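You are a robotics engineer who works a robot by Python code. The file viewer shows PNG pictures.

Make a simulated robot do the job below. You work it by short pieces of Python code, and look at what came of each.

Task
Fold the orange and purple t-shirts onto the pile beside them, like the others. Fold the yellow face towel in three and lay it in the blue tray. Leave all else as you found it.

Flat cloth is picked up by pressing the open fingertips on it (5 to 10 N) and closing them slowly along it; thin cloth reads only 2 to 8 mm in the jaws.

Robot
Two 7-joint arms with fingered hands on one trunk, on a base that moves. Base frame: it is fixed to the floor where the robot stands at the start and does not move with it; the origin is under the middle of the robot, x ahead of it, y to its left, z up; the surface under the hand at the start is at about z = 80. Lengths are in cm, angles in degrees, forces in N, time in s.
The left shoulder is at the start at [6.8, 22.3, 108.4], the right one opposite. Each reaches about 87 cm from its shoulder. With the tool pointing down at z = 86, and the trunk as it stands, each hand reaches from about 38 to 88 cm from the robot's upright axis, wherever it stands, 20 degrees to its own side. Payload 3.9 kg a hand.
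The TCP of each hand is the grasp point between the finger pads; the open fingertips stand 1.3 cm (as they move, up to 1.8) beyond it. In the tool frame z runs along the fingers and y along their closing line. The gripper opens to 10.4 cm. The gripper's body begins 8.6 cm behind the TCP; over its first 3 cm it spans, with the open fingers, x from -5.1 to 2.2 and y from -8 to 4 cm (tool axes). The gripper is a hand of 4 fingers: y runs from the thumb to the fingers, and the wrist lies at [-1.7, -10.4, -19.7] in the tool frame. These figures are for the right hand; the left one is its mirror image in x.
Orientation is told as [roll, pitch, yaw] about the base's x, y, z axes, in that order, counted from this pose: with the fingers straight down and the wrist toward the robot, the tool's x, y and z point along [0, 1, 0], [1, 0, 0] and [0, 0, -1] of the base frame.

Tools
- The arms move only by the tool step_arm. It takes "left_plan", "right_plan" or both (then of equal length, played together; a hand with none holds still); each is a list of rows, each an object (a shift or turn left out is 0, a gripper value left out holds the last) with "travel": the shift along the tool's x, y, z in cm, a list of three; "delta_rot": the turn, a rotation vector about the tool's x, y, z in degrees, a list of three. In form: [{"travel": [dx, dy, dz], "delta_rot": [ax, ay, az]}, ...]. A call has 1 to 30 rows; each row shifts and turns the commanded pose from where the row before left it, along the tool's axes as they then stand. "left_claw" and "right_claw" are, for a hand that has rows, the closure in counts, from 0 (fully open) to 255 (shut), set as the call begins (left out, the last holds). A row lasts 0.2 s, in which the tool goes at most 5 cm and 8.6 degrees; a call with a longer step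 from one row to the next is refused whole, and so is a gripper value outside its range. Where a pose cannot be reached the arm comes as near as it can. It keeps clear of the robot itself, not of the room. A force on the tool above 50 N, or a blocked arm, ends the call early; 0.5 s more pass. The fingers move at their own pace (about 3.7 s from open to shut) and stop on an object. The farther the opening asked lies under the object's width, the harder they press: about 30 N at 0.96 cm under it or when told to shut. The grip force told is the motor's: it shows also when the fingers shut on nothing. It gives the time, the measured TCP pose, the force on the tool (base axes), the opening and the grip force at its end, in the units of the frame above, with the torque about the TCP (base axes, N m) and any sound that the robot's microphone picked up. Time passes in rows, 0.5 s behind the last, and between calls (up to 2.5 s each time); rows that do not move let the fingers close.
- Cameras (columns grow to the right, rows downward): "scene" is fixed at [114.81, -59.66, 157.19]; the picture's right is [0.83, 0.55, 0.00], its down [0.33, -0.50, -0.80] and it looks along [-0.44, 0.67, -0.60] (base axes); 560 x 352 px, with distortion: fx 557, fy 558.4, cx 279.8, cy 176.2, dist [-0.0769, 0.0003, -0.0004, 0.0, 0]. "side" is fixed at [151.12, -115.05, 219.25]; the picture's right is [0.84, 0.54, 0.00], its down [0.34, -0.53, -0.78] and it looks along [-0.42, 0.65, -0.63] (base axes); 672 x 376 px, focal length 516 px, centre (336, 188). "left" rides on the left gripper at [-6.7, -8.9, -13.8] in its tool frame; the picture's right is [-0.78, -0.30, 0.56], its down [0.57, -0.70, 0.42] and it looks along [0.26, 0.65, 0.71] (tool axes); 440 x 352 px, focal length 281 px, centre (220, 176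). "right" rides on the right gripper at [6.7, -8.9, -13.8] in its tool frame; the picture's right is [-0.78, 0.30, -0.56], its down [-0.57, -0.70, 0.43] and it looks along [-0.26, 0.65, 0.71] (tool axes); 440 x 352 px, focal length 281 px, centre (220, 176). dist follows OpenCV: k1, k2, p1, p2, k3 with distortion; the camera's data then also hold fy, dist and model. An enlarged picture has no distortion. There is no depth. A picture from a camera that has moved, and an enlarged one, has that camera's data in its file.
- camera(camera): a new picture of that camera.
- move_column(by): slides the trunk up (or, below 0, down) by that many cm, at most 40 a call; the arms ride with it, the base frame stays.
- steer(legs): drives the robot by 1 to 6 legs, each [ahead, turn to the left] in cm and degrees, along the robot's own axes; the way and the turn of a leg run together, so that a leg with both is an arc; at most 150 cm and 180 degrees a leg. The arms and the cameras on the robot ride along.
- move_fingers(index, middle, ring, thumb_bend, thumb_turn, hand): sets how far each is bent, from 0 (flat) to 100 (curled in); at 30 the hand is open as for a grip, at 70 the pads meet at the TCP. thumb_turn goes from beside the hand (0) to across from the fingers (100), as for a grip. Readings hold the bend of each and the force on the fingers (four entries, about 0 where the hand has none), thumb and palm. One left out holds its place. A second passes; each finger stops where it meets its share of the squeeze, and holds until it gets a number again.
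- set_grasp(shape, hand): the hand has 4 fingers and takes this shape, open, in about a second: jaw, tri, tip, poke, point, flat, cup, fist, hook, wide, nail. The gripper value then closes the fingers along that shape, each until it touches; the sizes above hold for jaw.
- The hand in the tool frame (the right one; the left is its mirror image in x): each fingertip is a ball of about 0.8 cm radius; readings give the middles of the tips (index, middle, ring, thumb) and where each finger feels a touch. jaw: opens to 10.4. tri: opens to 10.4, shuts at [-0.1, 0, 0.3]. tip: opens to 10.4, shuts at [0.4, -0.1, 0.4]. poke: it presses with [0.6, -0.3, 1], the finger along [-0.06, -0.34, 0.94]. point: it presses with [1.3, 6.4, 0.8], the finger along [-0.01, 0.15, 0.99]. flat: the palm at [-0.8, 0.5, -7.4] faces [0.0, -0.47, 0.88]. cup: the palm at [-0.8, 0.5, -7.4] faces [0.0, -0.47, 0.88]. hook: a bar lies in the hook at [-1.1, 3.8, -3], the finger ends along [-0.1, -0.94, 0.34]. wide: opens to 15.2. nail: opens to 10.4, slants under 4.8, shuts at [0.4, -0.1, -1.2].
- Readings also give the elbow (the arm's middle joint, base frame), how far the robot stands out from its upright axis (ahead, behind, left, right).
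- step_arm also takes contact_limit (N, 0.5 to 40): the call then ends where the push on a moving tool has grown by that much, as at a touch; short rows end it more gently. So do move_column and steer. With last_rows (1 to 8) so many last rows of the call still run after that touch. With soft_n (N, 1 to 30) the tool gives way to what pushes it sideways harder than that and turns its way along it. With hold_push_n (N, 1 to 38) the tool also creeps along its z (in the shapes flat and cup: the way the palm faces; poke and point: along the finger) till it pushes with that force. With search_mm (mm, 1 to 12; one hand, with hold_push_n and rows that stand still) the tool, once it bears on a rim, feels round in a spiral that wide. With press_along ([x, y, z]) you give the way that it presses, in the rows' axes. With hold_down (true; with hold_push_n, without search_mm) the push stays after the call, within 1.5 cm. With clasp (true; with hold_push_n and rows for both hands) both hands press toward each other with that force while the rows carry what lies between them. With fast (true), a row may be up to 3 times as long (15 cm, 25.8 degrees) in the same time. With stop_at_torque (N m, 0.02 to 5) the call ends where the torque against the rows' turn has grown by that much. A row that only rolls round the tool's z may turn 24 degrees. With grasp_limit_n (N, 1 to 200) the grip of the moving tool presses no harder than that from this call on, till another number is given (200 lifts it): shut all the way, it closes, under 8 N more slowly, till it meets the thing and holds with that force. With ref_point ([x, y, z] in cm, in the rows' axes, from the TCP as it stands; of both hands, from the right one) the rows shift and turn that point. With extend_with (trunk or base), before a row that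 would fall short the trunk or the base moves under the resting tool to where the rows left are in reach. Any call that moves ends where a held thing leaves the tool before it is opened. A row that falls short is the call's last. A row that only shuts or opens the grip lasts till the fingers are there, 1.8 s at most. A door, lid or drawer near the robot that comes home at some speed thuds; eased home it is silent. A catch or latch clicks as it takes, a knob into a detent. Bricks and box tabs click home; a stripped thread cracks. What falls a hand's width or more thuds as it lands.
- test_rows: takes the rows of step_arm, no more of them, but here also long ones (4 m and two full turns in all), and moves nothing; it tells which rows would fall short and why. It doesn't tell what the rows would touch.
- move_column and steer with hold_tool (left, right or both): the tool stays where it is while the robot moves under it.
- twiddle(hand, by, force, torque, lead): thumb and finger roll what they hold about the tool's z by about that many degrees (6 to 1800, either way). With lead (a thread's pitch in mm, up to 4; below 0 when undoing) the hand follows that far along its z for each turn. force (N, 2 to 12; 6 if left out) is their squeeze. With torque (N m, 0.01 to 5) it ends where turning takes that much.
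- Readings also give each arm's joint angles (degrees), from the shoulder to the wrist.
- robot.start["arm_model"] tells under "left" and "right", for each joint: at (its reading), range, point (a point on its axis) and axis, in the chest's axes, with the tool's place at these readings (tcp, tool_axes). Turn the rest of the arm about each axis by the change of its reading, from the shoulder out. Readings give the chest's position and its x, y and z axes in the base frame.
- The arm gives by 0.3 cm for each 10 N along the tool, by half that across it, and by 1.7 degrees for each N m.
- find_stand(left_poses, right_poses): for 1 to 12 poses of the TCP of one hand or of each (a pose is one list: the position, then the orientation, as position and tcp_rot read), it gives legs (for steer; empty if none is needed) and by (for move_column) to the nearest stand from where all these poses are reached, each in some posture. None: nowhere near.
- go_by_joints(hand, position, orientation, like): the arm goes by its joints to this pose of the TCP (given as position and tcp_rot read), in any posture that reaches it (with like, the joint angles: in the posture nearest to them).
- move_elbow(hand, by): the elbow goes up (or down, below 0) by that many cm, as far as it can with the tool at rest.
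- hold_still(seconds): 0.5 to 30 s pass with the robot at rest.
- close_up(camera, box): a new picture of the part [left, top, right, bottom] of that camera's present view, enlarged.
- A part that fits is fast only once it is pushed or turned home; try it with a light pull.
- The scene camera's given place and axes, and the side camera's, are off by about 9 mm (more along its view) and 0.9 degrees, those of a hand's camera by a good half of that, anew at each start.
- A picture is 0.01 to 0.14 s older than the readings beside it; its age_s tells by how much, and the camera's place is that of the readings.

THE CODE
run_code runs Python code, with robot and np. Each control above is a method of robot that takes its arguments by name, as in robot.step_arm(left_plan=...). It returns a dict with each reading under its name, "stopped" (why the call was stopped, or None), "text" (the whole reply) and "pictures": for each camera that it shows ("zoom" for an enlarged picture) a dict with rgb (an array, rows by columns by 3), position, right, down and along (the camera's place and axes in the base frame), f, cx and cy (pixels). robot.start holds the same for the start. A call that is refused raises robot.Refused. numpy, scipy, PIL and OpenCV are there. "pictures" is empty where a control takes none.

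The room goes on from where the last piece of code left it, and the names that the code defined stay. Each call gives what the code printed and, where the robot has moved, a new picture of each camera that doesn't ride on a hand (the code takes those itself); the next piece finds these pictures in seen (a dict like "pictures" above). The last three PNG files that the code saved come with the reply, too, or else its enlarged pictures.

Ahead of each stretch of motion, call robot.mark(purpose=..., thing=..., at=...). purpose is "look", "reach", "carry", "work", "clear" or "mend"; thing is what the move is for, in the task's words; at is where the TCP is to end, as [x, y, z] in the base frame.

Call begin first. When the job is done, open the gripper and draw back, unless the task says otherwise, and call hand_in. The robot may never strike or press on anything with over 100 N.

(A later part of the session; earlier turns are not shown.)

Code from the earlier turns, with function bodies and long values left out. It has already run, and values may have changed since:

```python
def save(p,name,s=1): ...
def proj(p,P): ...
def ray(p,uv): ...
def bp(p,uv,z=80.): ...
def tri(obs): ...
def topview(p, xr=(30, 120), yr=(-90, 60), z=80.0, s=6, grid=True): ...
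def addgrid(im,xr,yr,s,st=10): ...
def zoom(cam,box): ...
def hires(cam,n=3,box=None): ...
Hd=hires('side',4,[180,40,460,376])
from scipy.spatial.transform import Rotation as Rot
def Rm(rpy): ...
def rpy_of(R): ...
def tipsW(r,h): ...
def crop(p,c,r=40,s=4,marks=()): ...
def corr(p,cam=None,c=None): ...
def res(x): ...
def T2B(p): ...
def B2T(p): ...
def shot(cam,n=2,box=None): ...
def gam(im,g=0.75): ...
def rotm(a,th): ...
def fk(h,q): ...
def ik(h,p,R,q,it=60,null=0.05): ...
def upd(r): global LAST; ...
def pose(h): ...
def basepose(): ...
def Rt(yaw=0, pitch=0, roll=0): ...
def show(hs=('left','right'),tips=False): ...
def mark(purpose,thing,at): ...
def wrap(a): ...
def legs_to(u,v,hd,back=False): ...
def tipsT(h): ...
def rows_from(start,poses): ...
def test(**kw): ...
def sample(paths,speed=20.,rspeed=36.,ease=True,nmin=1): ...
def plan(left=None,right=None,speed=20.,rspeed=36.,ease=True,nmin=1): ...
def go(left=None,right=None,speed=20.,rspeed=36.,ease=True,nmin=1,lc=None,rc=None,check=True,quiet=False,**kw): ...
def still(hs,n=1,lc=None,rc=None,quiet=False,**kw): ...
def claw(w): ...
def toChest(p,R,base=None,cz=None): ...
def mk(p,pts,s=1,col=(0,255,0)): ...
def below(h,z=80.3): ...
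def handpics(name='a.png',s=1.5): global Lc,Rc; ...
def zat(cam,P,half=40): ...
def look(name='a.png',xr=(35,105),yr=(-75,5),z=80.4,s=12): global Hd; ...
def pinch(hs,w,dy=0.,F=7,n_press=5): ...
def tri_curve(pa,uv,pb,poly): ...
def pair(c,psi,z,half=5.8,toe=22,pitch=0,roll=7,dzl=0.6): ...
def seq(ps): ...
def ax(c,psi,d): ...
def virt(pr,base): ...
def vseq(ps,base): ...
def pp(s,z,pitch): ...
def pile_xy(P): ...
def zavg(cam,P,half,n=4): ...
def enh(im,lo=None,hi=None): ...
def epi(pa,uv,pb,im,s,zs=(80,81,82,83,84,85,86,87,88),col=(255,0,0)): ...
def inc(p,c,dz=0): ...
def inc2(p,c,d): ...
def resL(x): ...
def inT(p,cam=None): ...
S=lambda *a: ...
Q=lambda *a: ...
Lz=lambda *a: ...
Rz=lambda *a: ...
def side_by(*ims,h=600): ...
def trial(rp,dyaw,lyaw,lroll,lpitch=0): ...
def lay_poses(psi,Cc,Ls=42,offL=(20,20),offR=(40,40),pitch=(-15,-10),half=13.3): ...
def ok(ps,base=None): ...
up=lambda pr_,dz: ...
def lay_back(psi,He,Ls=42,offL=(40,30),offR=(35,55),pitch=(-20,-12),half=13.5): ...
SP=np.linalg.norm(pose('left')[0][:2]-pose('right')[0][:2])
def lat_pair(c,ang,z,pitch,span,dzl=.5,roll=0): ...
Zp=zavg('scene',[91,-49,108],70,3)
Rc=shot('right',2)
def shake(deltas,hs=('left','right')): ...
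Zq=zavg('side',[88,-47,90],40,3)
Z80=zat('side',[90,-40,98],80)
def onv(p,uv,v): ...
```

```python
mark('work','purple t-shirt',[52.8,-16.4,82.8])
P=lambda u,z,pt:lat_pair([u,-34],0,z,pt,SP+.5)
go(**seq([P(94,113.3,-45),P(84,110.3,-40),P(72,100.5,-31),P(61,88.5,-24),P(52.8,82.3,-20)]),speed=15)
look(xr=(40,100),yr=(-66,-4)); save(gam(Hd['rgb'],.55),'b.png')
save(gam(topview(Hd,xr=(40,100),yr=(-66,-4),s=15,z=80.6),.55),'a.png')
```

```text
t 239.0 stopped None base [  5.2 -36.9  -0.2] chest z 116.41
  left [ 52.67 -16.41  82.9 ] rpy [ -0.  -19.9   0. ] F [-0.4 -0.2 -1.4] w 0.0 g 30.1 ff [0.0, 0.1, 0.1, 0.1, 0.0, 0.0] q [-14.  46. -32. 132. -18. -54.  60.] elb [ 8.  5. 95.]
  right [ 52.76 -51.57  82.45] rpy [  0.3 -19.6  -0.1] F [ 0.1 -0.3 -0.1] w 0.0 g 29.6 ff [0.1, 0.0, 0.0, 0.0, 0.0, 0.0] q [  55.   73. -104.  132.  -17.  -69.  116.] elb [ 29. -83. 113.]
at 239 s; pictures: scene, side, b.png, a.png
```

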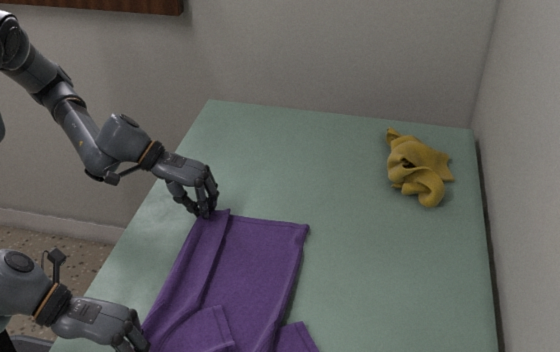

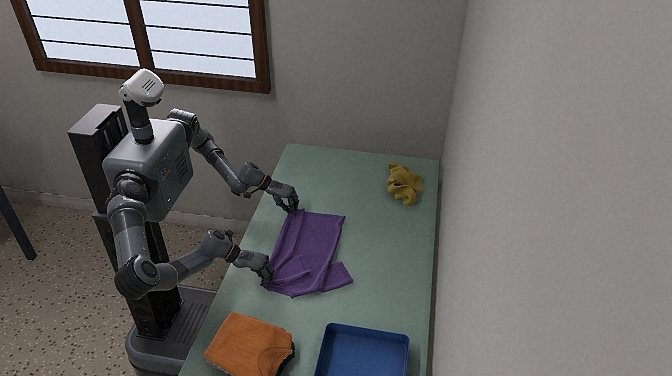

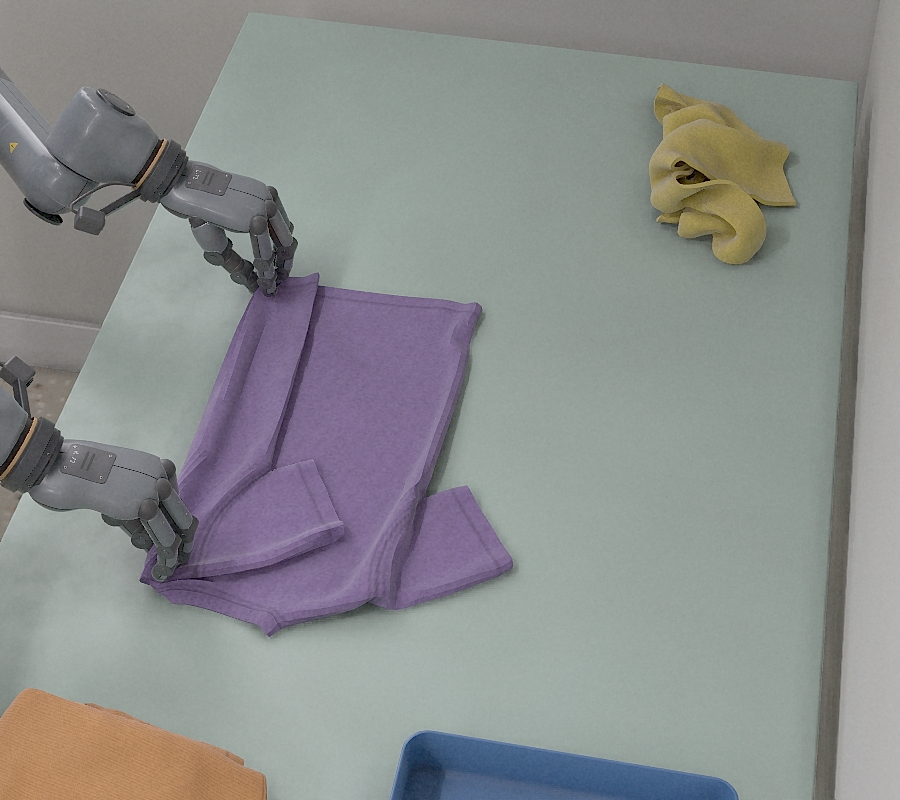

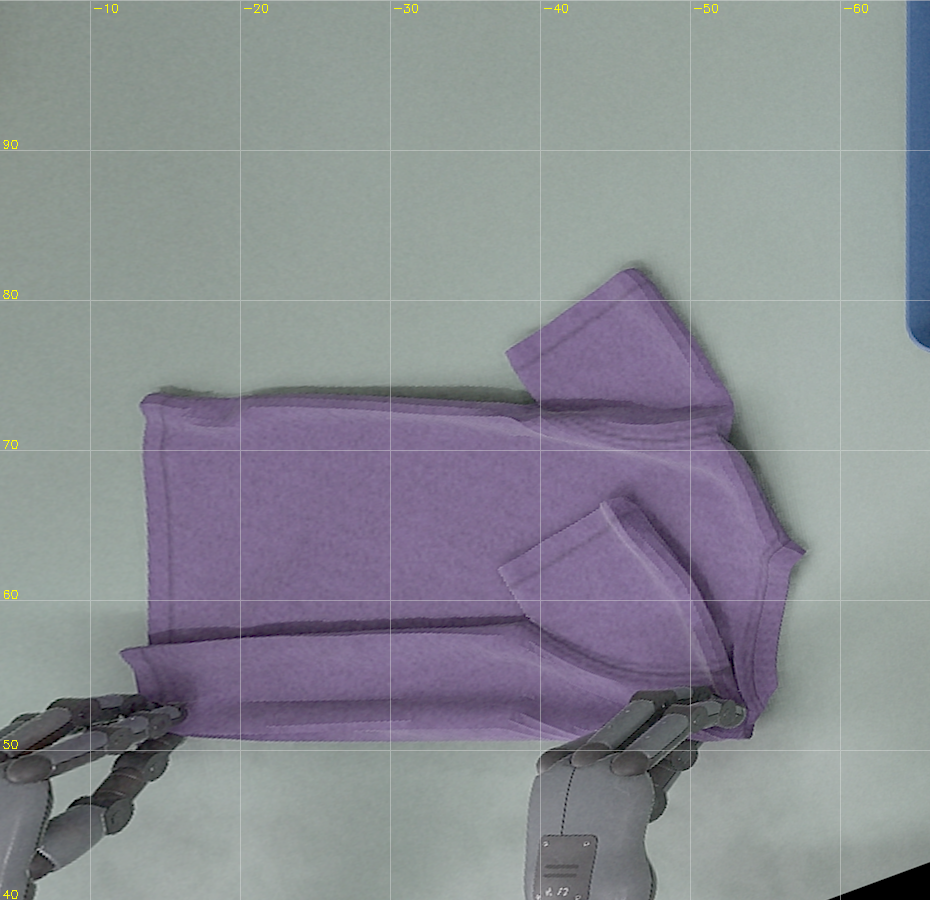

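```python
mark('clear','purple t-shirt',[52,-16.4,89])
pl,Rl=pose('left'); pr,Rr=pose('right')
go(left=[(pl+[-.4,0,.3],Rt(0,-14))],right=[(pr+[-.4,0,.2],Rt(0,-14))],nmin=4,ease=False,lc=claw(2.8),rc=claw(2.8),quiet=True)
mark('reach','purple t-shirt',[72.2,-16.3,82])
go(left=[([50.5,-16.4,84.5],Rt(0,-8)),([52,-16.4,89],Rt(0,-5)),([64,-16.3,90],Rt(0,0)),([72.2,-16.3,85.5],Rt(0,5))],
   right=[([50.5,-51.5,84],Rt(0,-8)),([53,-51,89],Rt(3,-5)),([69,-47,90.5],Rt(20,0)),([79.4,-45.1,85],Rt(33,3))])
look(xr=(40,100),yr=(-66,-4)); save(gam(topview(Hd,xr=(40,100),yr=(-66,-4),s=15,z=80.6),.55),'a.png')
Lc=shot('left',1); Rc=shot('right',1)
save(np.hstack([mk(Lc,below('left',80.5),1.6),mk(Rc,below('right',80.5),1.6)]),'b.png')
```

```text
t 243.1 stopped None base [  5.2 -36.9  -0.1] chest z 116.45
  left [ 72.2  -16.34  85.53] rpy [-0.2  4.9 -0.1] F [ 0.1 -0.1  0.4] w 2.9 g 0.0 ff [0.1, 0.0, 0.0, 0.1, 0.0, 0.1] q [ 37.  38. -34.  91.  32. -75.  39.] elb [32. -0. 99.]
  right [ 79.33 -44.97  85.11] rpy [ 0.4  3.  33.2] F [0.4 0.  0.4] w 3.07 g 0.1 ff [0.0, 0.0, 0.0, 0.0, 0.1, 0.1] q [ 81.  37. -92.  64.  90. -36.  13.] elb [ 42. -66. 116.]
at 243 s; pictures: scene, side, a.png, b.png
```

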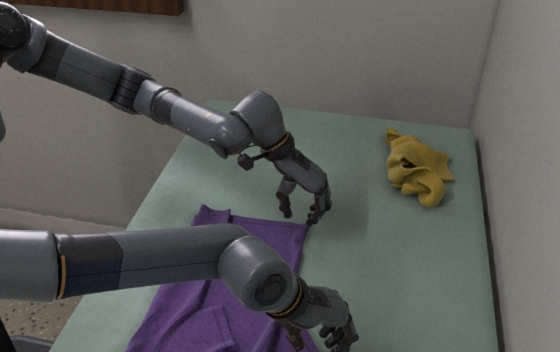

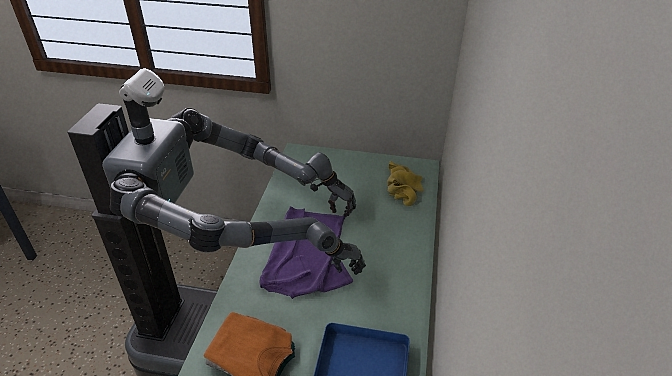

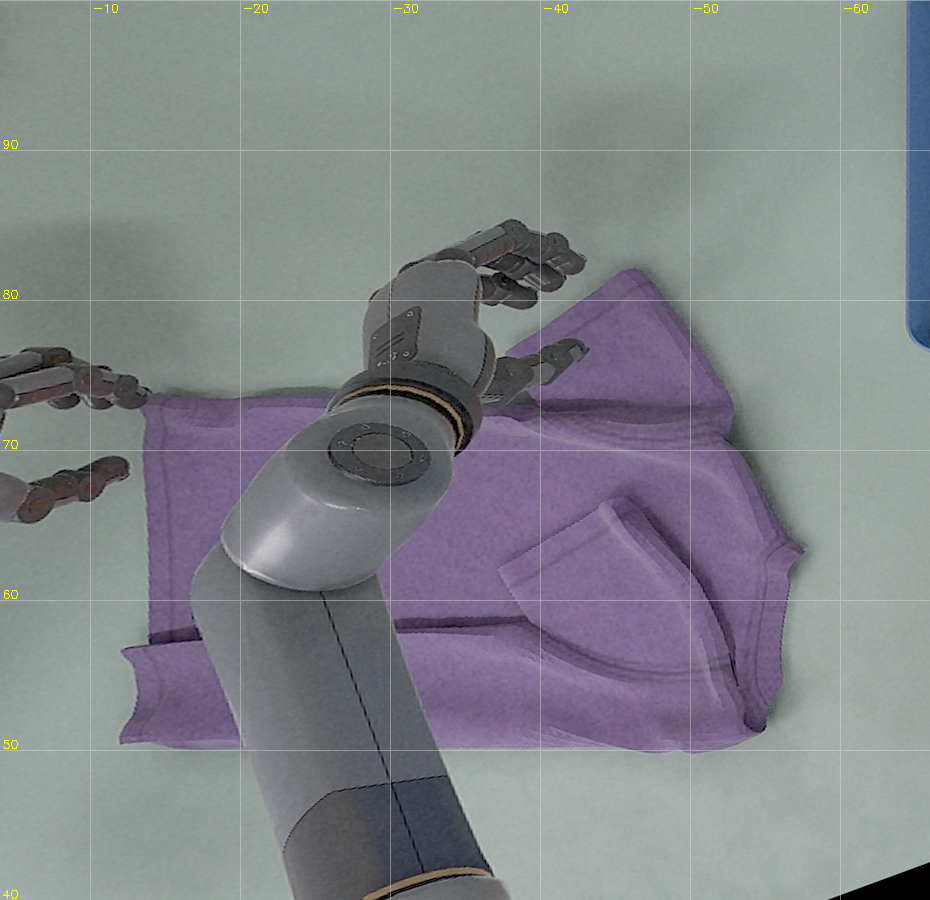

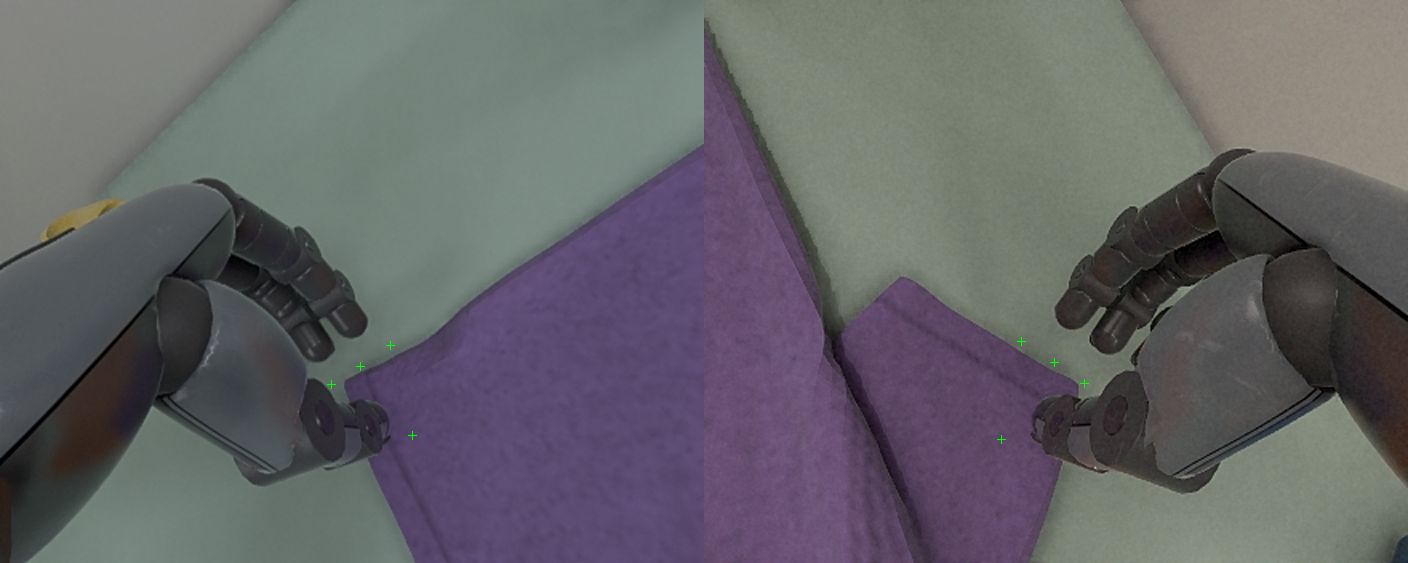

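```python
go(left=[([72.2,-16.5,82.1],Rt(0,5))],right=[([79.4,-45.1,81.5],Rt(33,3))],speed=8,quiet=True)
pinch(('left','right'),3.0,dy=-1.0,F=6)
mark('work','purple t-shirt',[64,-16.5,83])
go(left=[([70.2,-16.5,84.3],Rt(0,-4)),([68,-16.5,85.6],Rt(0,-14))],right=[([75.5,-45.6,88],Rt(22,-6)),([68,-45.8,91.5],Rt(6,-14))],speed=12)
Rc=shot('right',1); Lc=shot('left',1); save(side_by(gam(Lc['rgb'],.55),gam(Rc['rgb'],.55),h=540),'c.png')
```

```text
left pressed [ 72.21 -16.46  81.91] [0.9 0.5 7. ]
right pressed [ 79.44 -45.14  81.12] [0.7 0.1 5.2]
t 247.7 stopped None base [  5.2 -36.9  -0.1] chest z 116.42
  left [ 71.19 -16.46  81.79] rpy [-0.   4.7  0. ] F [ 1.3 -0.4  6.3] w 0.0 g 29.9 ff [0.0, 0.1, 0.1, 0.1, 0.0, 0.0] q [ 33.  36. -35.  90.  28. -71.  40.] elb [31. -1. 98.]
     tips [[-0.66, 0.35, 0.38], [1.14, 0.27, 0.53], [2.87, 0.0, 0.09], [-0.09, -1.03, 0.34]] [69.0, 71.0, 72.0, 70.0, 100.0]
  right [ 78.53 -45.65  81.18] rpy [-0.4  2.6 33.1] F [0.4 0.9 5.3] w 0.0 g 29.4 ff [0.1, 0.1, 0.0, 0.1, 0.0, 0.1] q [ 78.  36. -95.  64.  87. -32.  16.] elb [ 42. -66. 114.]
     tips [[0.67, 0.24, 0.45], [-1.05, 0.44, 0.43], [-2.9, -0.03, 0.01], [-0.16, -0.75, 0.27]] [69.0, 71.0, 72.0, 70.0, 100.0]
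t 250.5 stopped None base [  5.2 -36.9  -0.2] chest z 116.23
  left [ 67.99 -16.51  85.15] rpy [ -0.1 -13.6   0.2] F [-0.4 -0.3 -1.2] w 0.0 g 30.0 ff [0.0, 0.0, 0.1, 0.0, 0.1, 0.0] q [ 18.  41. -33. 109.   8. -62.  50.] elb [24.  3. 96.]
  right [ 68.07 -45.81  91.24] rpy [ -0.1 -13.8   5.8] F [ 0.3 -0.4 -0.1] w 0.0 g 30.3 ff [0.0, 0.1, 0.1, 0.1, 0.0, 0.0] q [ 74.  62. -91. 114.  23. -56.  93.] elb [ 36. -78. 117.]
at 251 s; pictures: scene, side, c.png
```

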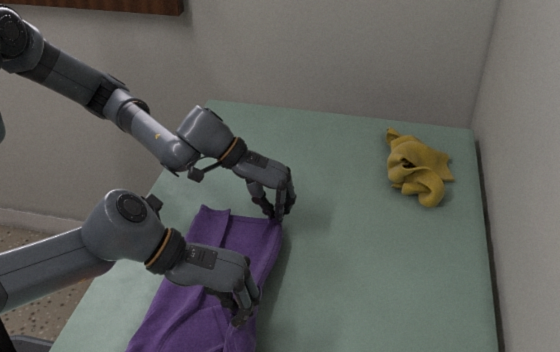

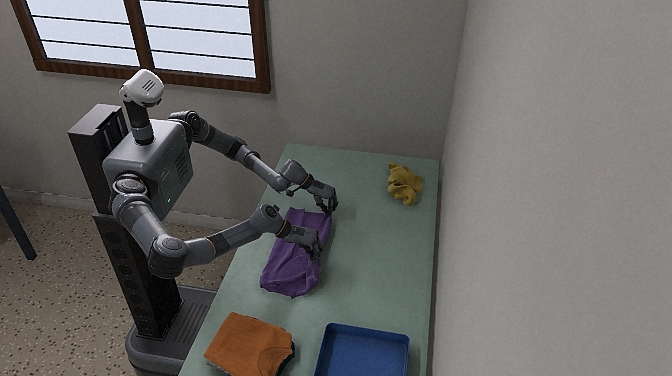

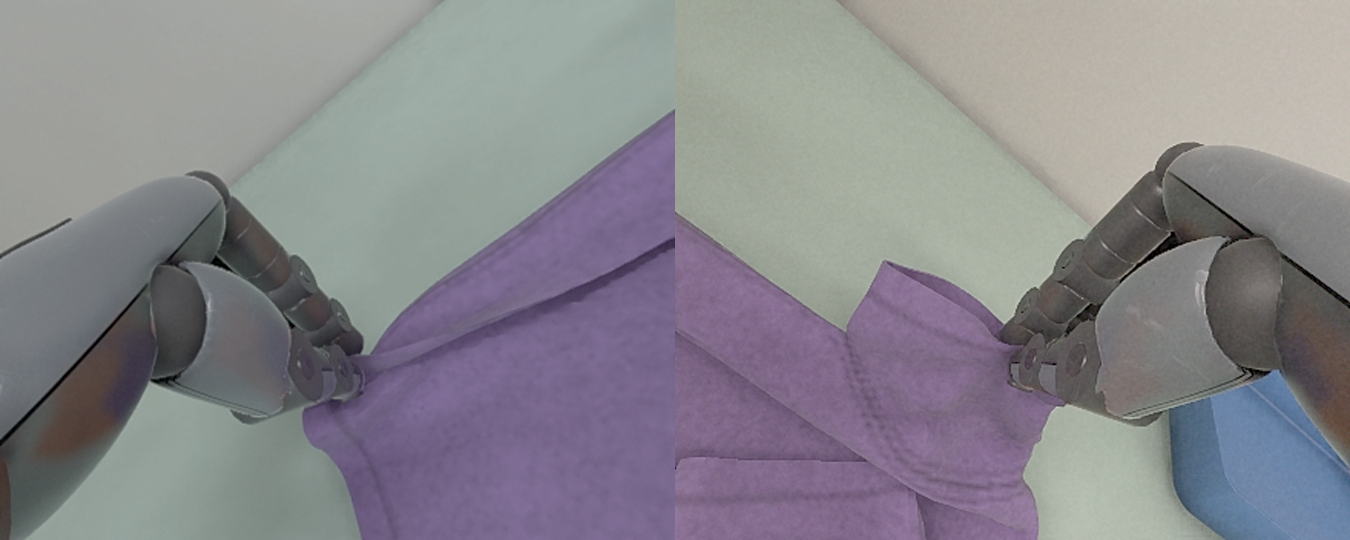

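```python
show(['left','right'])
a=zat('scene',(66,-35,83),26); b=zat('side',(66,-35,83),26)
save(side_by(enh(a['rgb']),enh(b['rgb']),h=600),'b.png',1)
```

```text
t 250.5 stopped None base [  5.2 -36.9  -0.2] chest z 116.23
  left [ 67.99 -16.51  85.15] rpy [ -0.1 -13.6   0.2] F [-0.4 -0.3 -1.2] w 0.0 g 30.0 ff [0.0, 0.0, 0.1, 0.0, 0.1, 0.0] q [ 18.  41. -33. 109.   8. -62.  50.] elb [24.  3. 96.]
  right [ 68.07 -45.81  91.24] rpy [ -0.1 -13.8   5.8] F [ 0.3 -0.4 -0.1] w 0.0 g 30.3 ff [0.0, 0.1, 0.1, 0.1, 0.0, 0.0] q [ 74.  62. -91. 114.  23. -56.  93.] elb [ 36. -78. 117.]
at 251 s; pictures: none, as the robot has not moved
```

View /tmp/b.png

```text
The path /tmp/b.png does not exist. Please provide a valid path.
```

```python
import os; print(os.getcwd())
a=zavg('scene',(64,-35,84),105,3); b=zavg('side',(64,-35,84),62,3)
save(enh(a['rgb']),'a.png',1); save(enh(b['rgb']),'b.png',1)
Lc=shot('left',2); Rc=shot('right',2)
print(a['rgb'].shape,Lc['rgb'].shape)
save(np.hstack([enh(Lc['rgb']),enh(Rc['rgb'])]),'c.png',1)
```

```text
/workdir/runs/start0
(350, 560, 3) (704, 880, 3)
at 251 s; pictures: a.png, b.png, c.png
```

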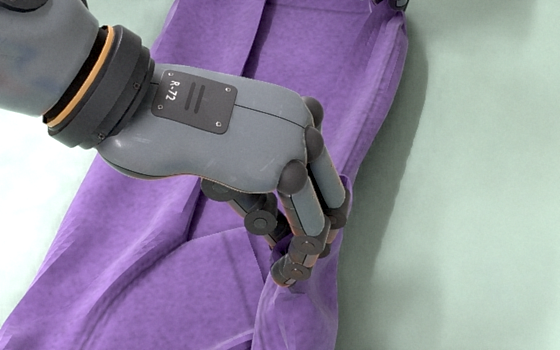

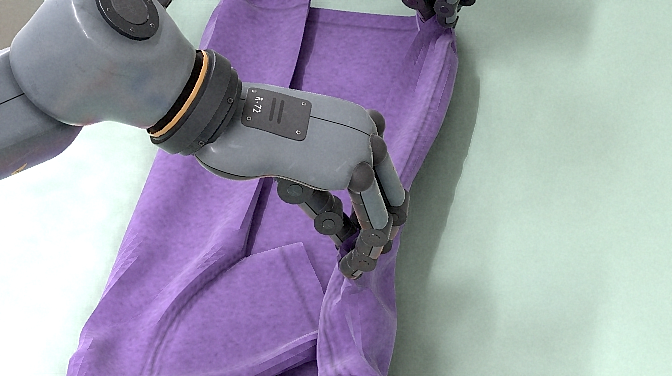

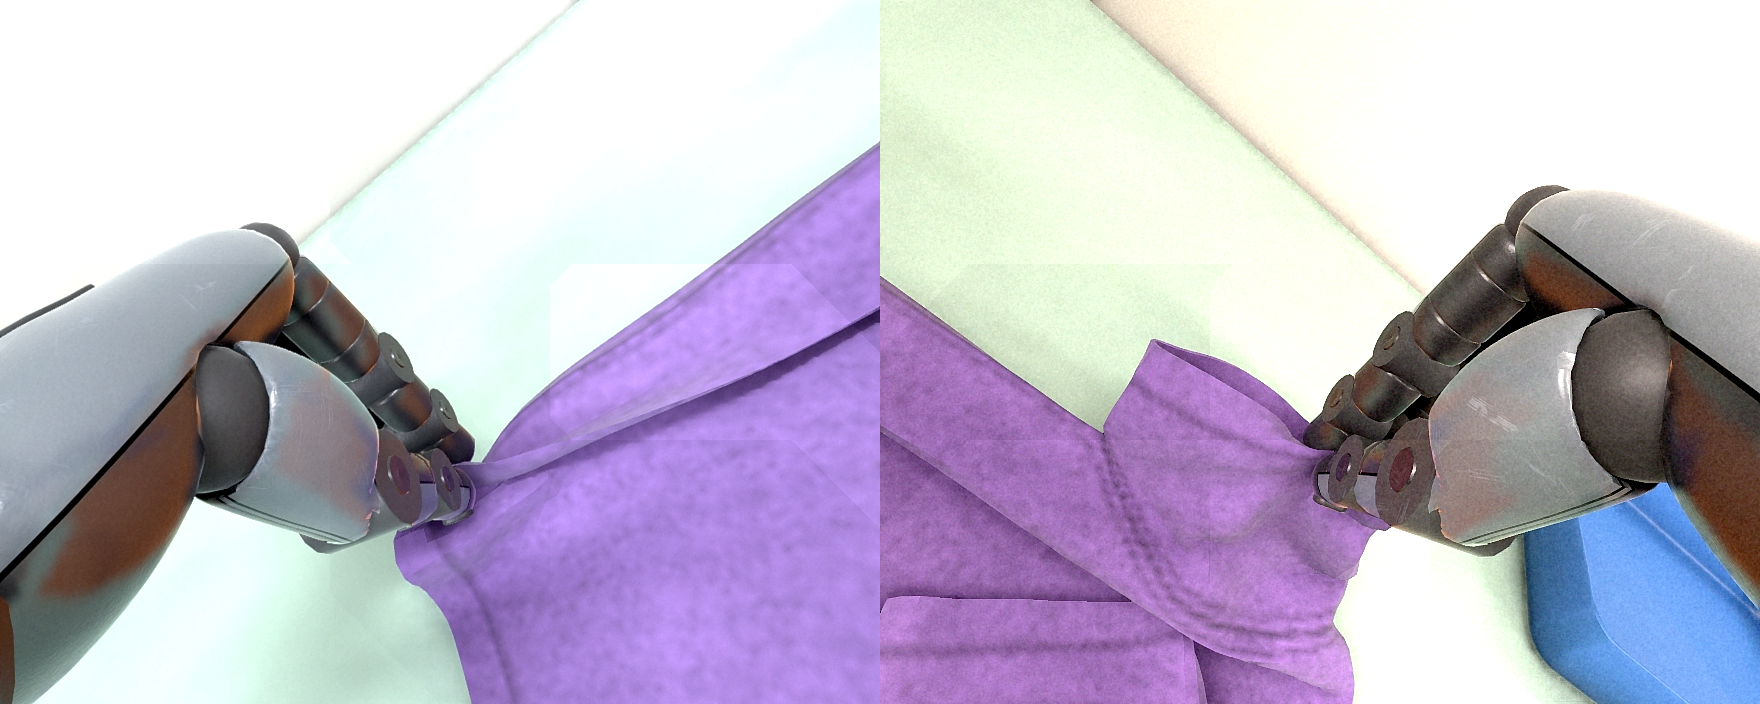

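```python
look('a.png',xr=(40,90),yr=(-70,-5),z=80.4,s=14)
Sc=shot('scene',3,[120,60,460,352])
save(gam(topview(Sc,xr=(40,90),yr=(-70,-5),s=14,z=80.4)),'b.png')
Rc2=dict(Rc); Rc2['rgb']=enh(Rc['rgb']); Lc2=dict(Lc); Lc2['rgb']=enh(Lc['rgb'])
save(np.hstack([topview(Lc2,xr=(45,85),yr=(-55,-5),s=14,z=80.4),topview(Rc2,xr=(45,85),yr=(-65,-20),s=14,z=80.4)]),'c.png')
print(Lc['position'],Rc['position'],Sc['position'],Hd['position'])
```

```text
[ 55.43 -23.82  97.2 ] [ 55.56 -40.12 101.9 ] [ 84.59 -97.35 156.56] [  97.59 -164.03  219.46]
at 251 s; pictures: a.png, b.png, c.png
```

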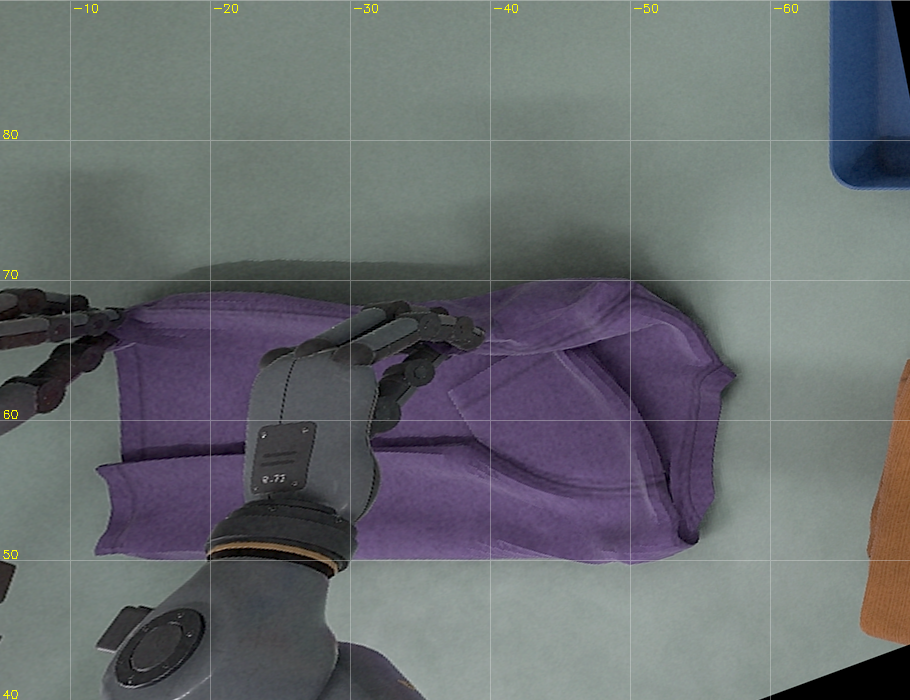

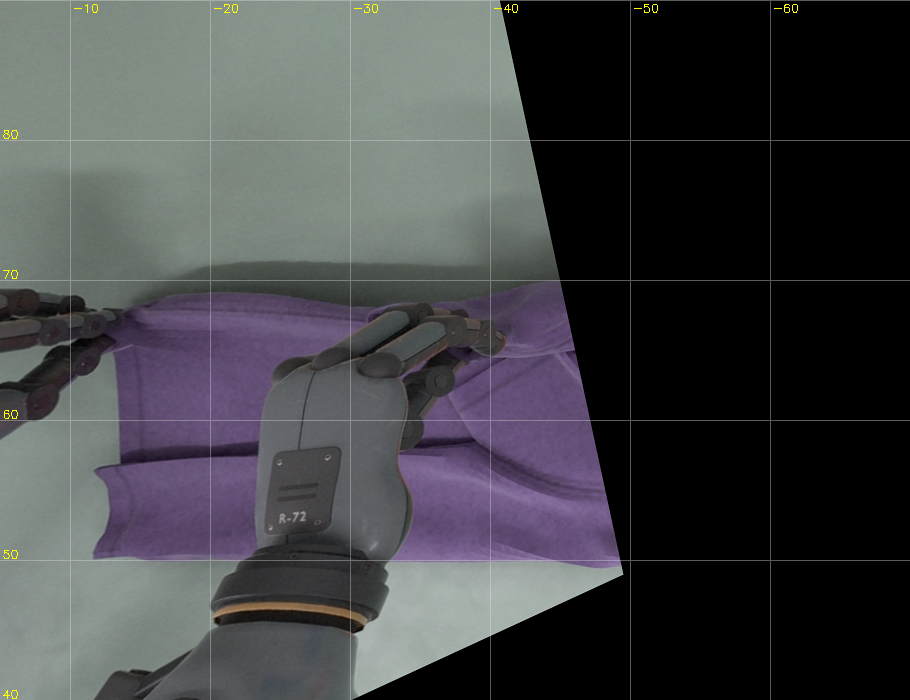

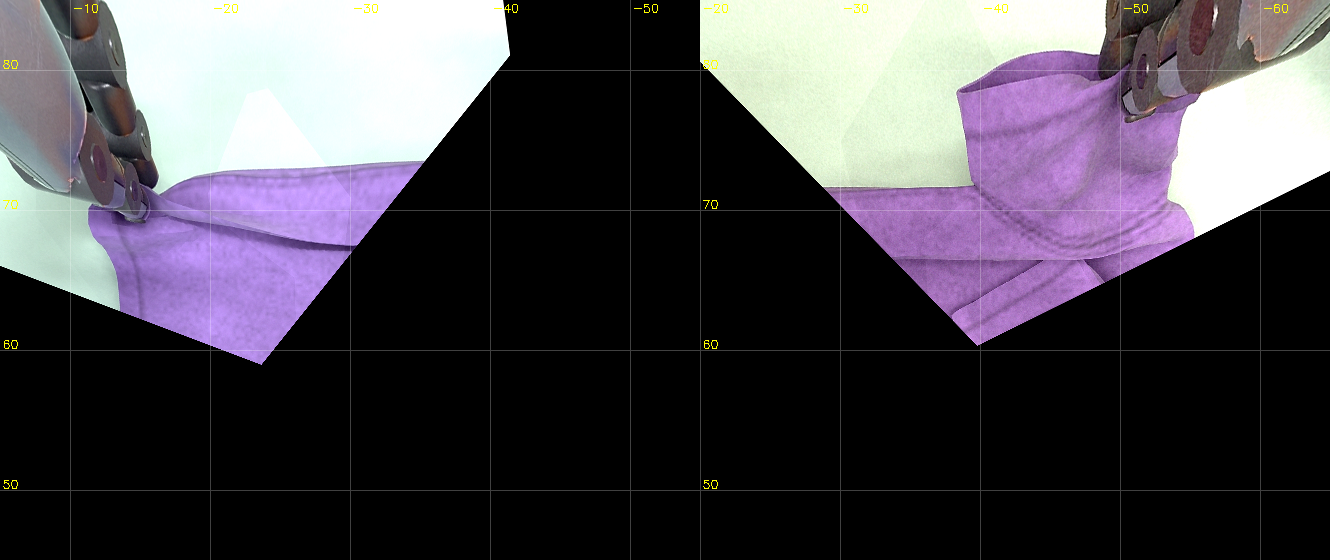

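```python
mark('work','purple t-shirt: fold far side and sleeve in',(55.5,-45.8,84.2))
Lp=[(np.array([66.3,-16.3,85.6]),Rt(0,-18)),(np.array([64.5,-16.2,84.8]),Rt(0,-22)),(np.array([63.3,-16.2,83.4]),Rt(0,-25))]
Rp=[(np.array([63.5,-46.0,92.3]),Rt(-3,-17)),(np.array([58.6,-46.0,89.0]),Rt(-12,-21)),(np.array([55.5,-45.8,84.2]),Rt(-18,-24))]
go(left=Lp,right=Rp,speed=11)
look('a.png',xr=(40,90),yr=(-70,-5),z=80.4,s=14)
Lc=shot('left',2); Rc=shot('right',2)
save(np.hstack([enh(Lc['rgb']),enh(Rc['rgb'])]),'c.png',1)
a=zavg('scene',(62,-30,82),115,3); save(enh(a['rgb']),'b.png',1.6)
```

```text
t 252.8 stopped None base [  5.2 -36.9  -0.2] chest z 116.52
  left [ 63.28 -16.19  83.44] rpy [ -0.2 -25.1  -0.2] F [-0.5  0.1 -1.8] w 0.0 g 29.9 ff [0.0, 0.0, 0.0, 0.1, 0.0, 0.1] q [  1.  40. -31. 115. -15. -48.  58.] elb [16.  3. 93.]
  right [ 55.5  -45.76  84.16] rpy [  0.3 -23.8 -18.1] F [ 0.1 -1.2 -0.2] w 0.0 g 29.6 ff [0.0, 0.0, 0.0, 0.1, 0.0, 0.0] q [  60.   49. -100.  124.   -2.  -98.  123.] elb [ 36. -75. 108.]
at 253 s; pictures: scene, side, a.png, c.png, b.png
```

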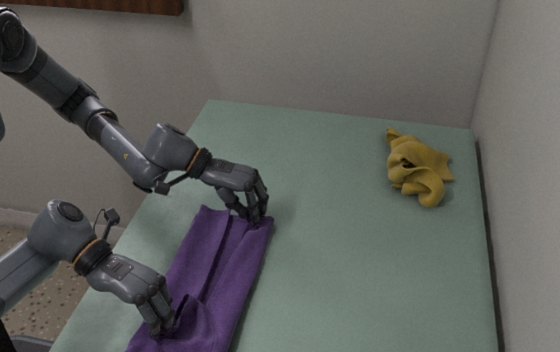

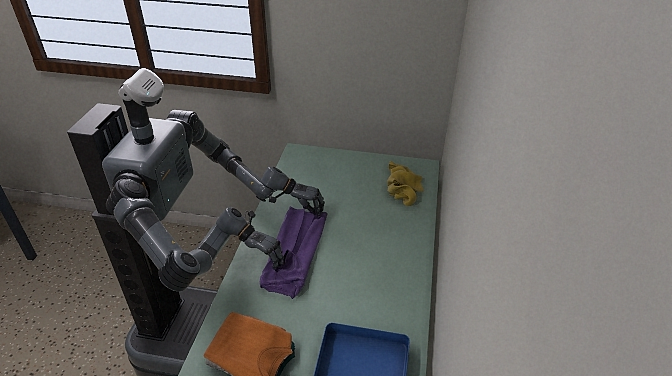

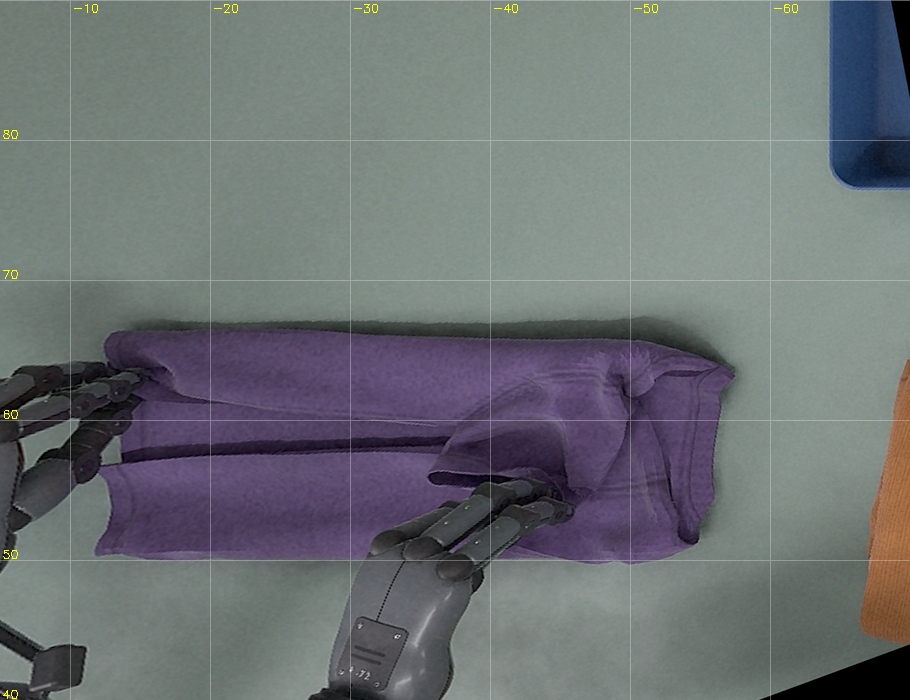

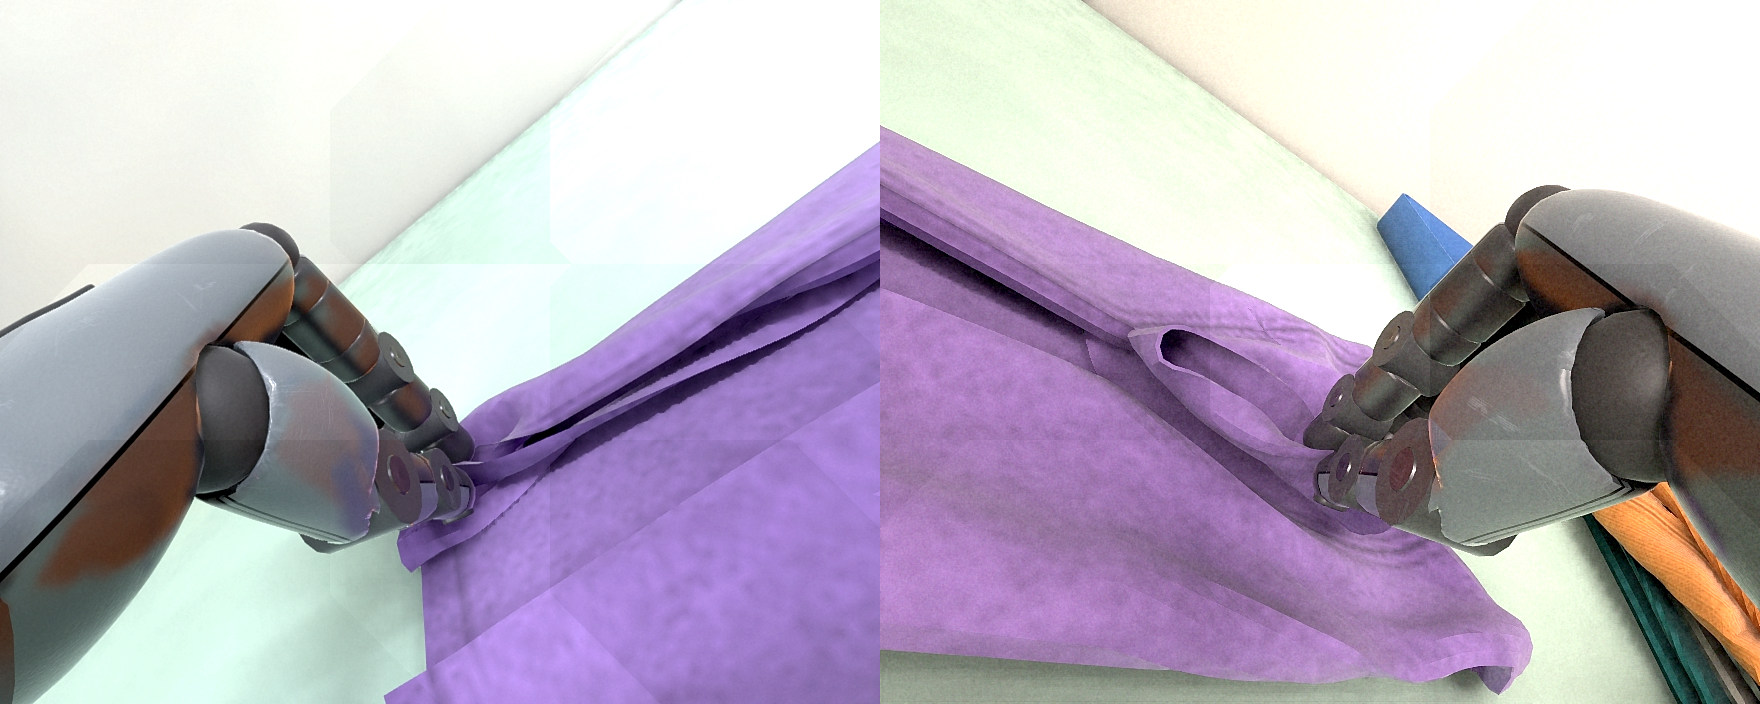

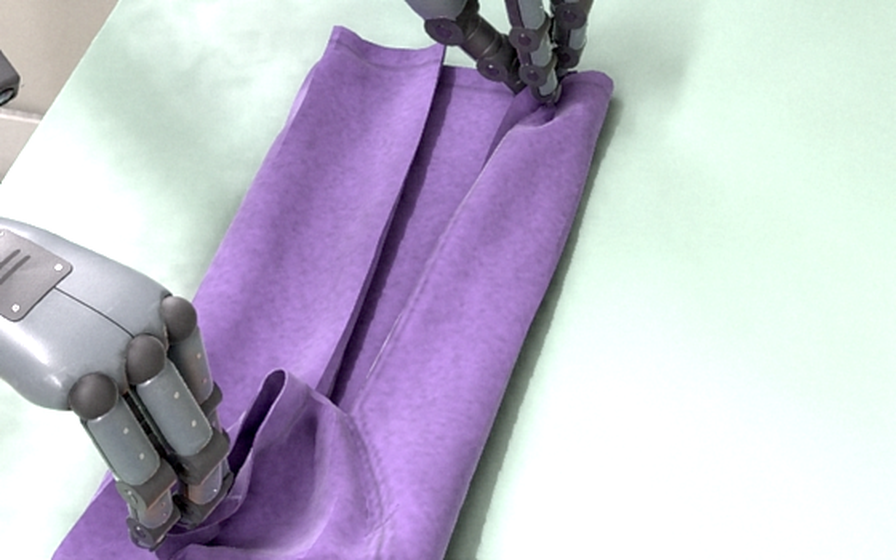

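```python
a=zavg('scene',(63,-16,82),46,4); b=zavg('side',(63,-16,82),28,4)
save(side_by(enh(a['rgb']),enh(b['rgb']),h=560),'a.png',1)
b=zavg('side',(58,-46,82),34,4)
save(enh(b['rgb']),'b.png',1.5)
l=inT(zoom('left',[160,170,360,330]),'left'); r=inT(zoom('right',[80,130,340,338]),'right')
save(side_by(enh(l['rgb']),enh(r['rgb']),h=640),'c.png',1)
print(tipsT('left'),tipsT('right'))
```

```text
[[ 63.83 -16.93  83.37]
 [ 63.9  -15.05  83.14]
 [ 63.34 -13.32  83.35]
 [ 62.5  -16.28  82.7 ]] [[ 56.09 -45.24  83.85]
 [ 55.62 -46.9   84.  ]
 [ 54.58 -48.51  84.12]
 [ 54.93 -45.79  83.63]]
at 253 s; pictures: a.png, b.png, c.png
```

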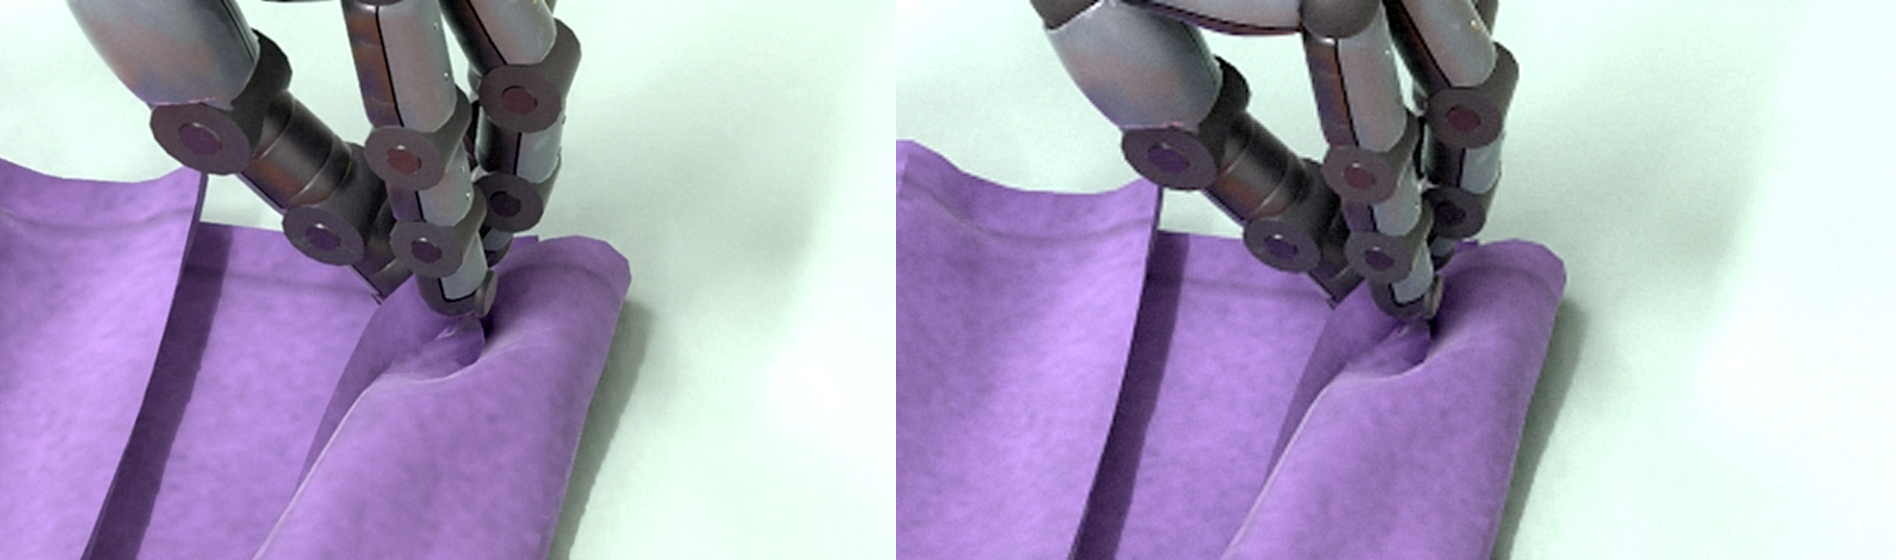

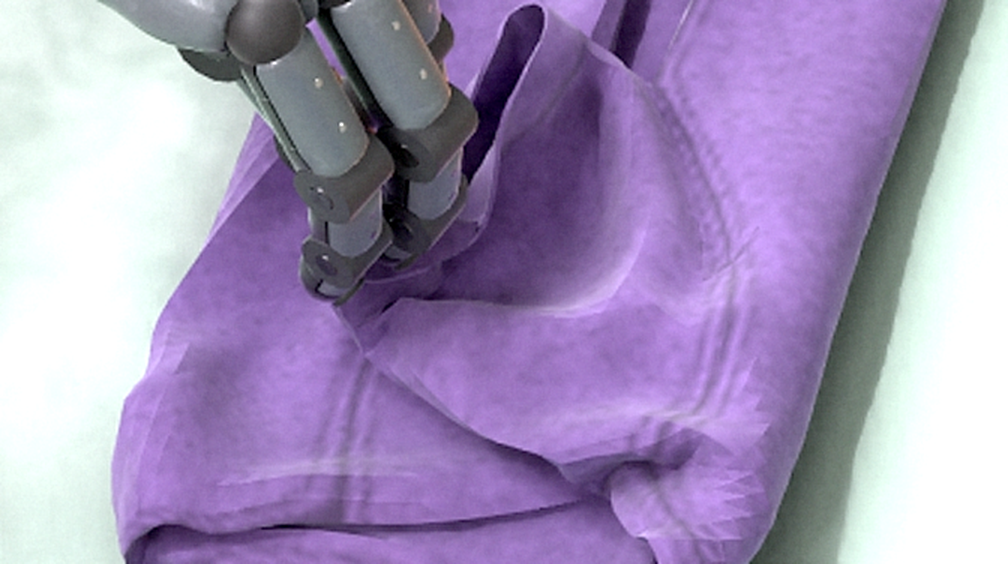

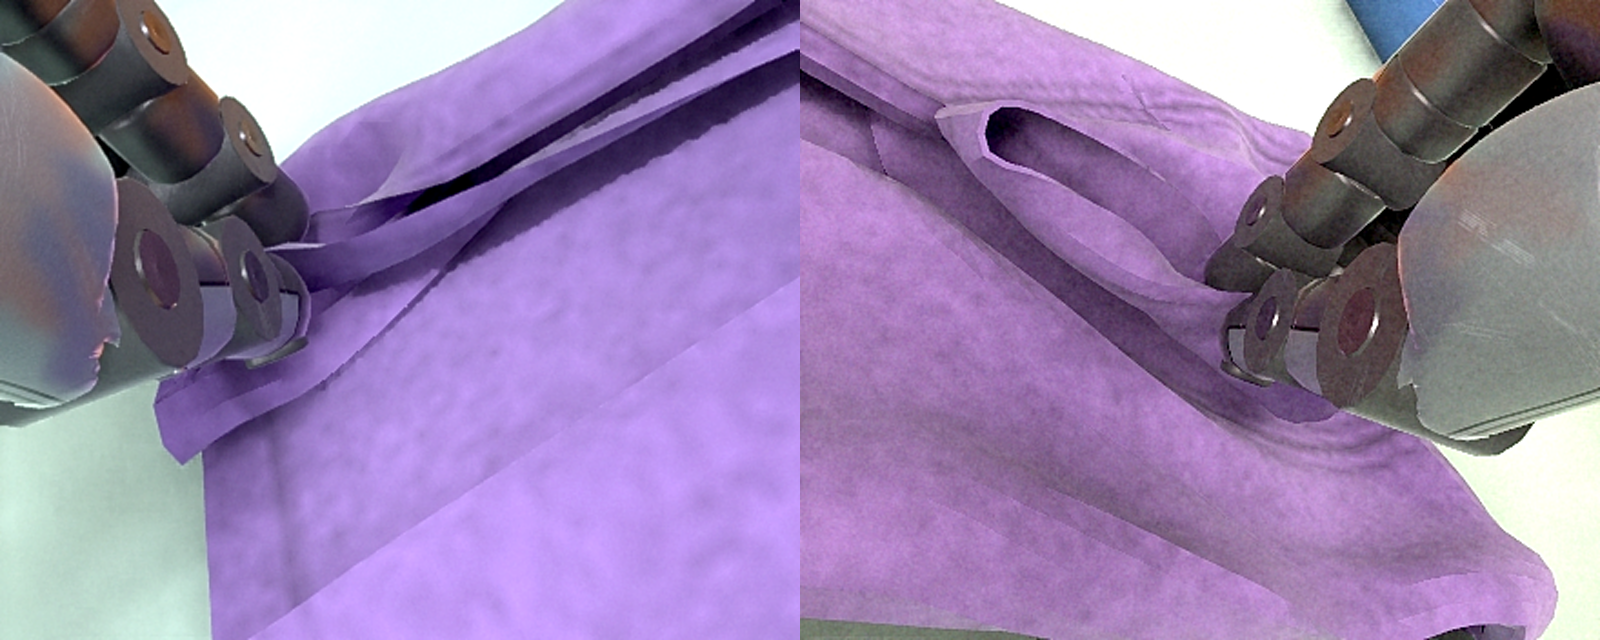

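```python
def hp(v,z,yl=-80,yr=80,pl=0,pr=0,ul=63.6,ur=52.8,rl=0,rr=0):
    # pl,pr: lean about the table's u axis; >0 turns the fingertips toward +v
    X=lambda a:Rot.from_euler('x',a,degrees=True).as_matrix()
    return (np.array([ul,v,z+0.6]),X(pl)@Rt(yl,0,rl)),(np.array([ur,v,z]),X(pr)@Rt(yr,0,rr))
start=((np.array([61,-14,90.]),Rt(-30,0)),(np.array([48,-38,90.]),Rt(20,0)))
for yl,yr in [(-90,90),(-75,75),(-60,60),(-75,90),(-90,70),(-60,90),(-100,60),(-110,50),(-110,90)]:
    ps=[start,hp(-14,90,yl,yr),hp(-14,81.3,yl,yr),hp(-20,92,yl,yr),hp(-34,98,yl,yr,5,5),hp(-48,93,yl,yr,10,15),hp(-54,84,yl,yr,15,20)]
    print(yl,yr,ok(ps))
```

```text
-90 90 OK
-75 75 OK
-60 60 OK
-75 90 OK
-90 70 OK
-60 90 OK
-100 60 OK
-110 50 left hand would fall short: row 7 (row 7: the arm is stretched; short by 3.0 cm and 1.0 degrees; no clear post
-110 90 left hand would fall short: row 7 (row 7: the arm is stretched; short by 3.0 cm and 1.0 degrees; no clear post
at 253 s; pictures: scene, side
```

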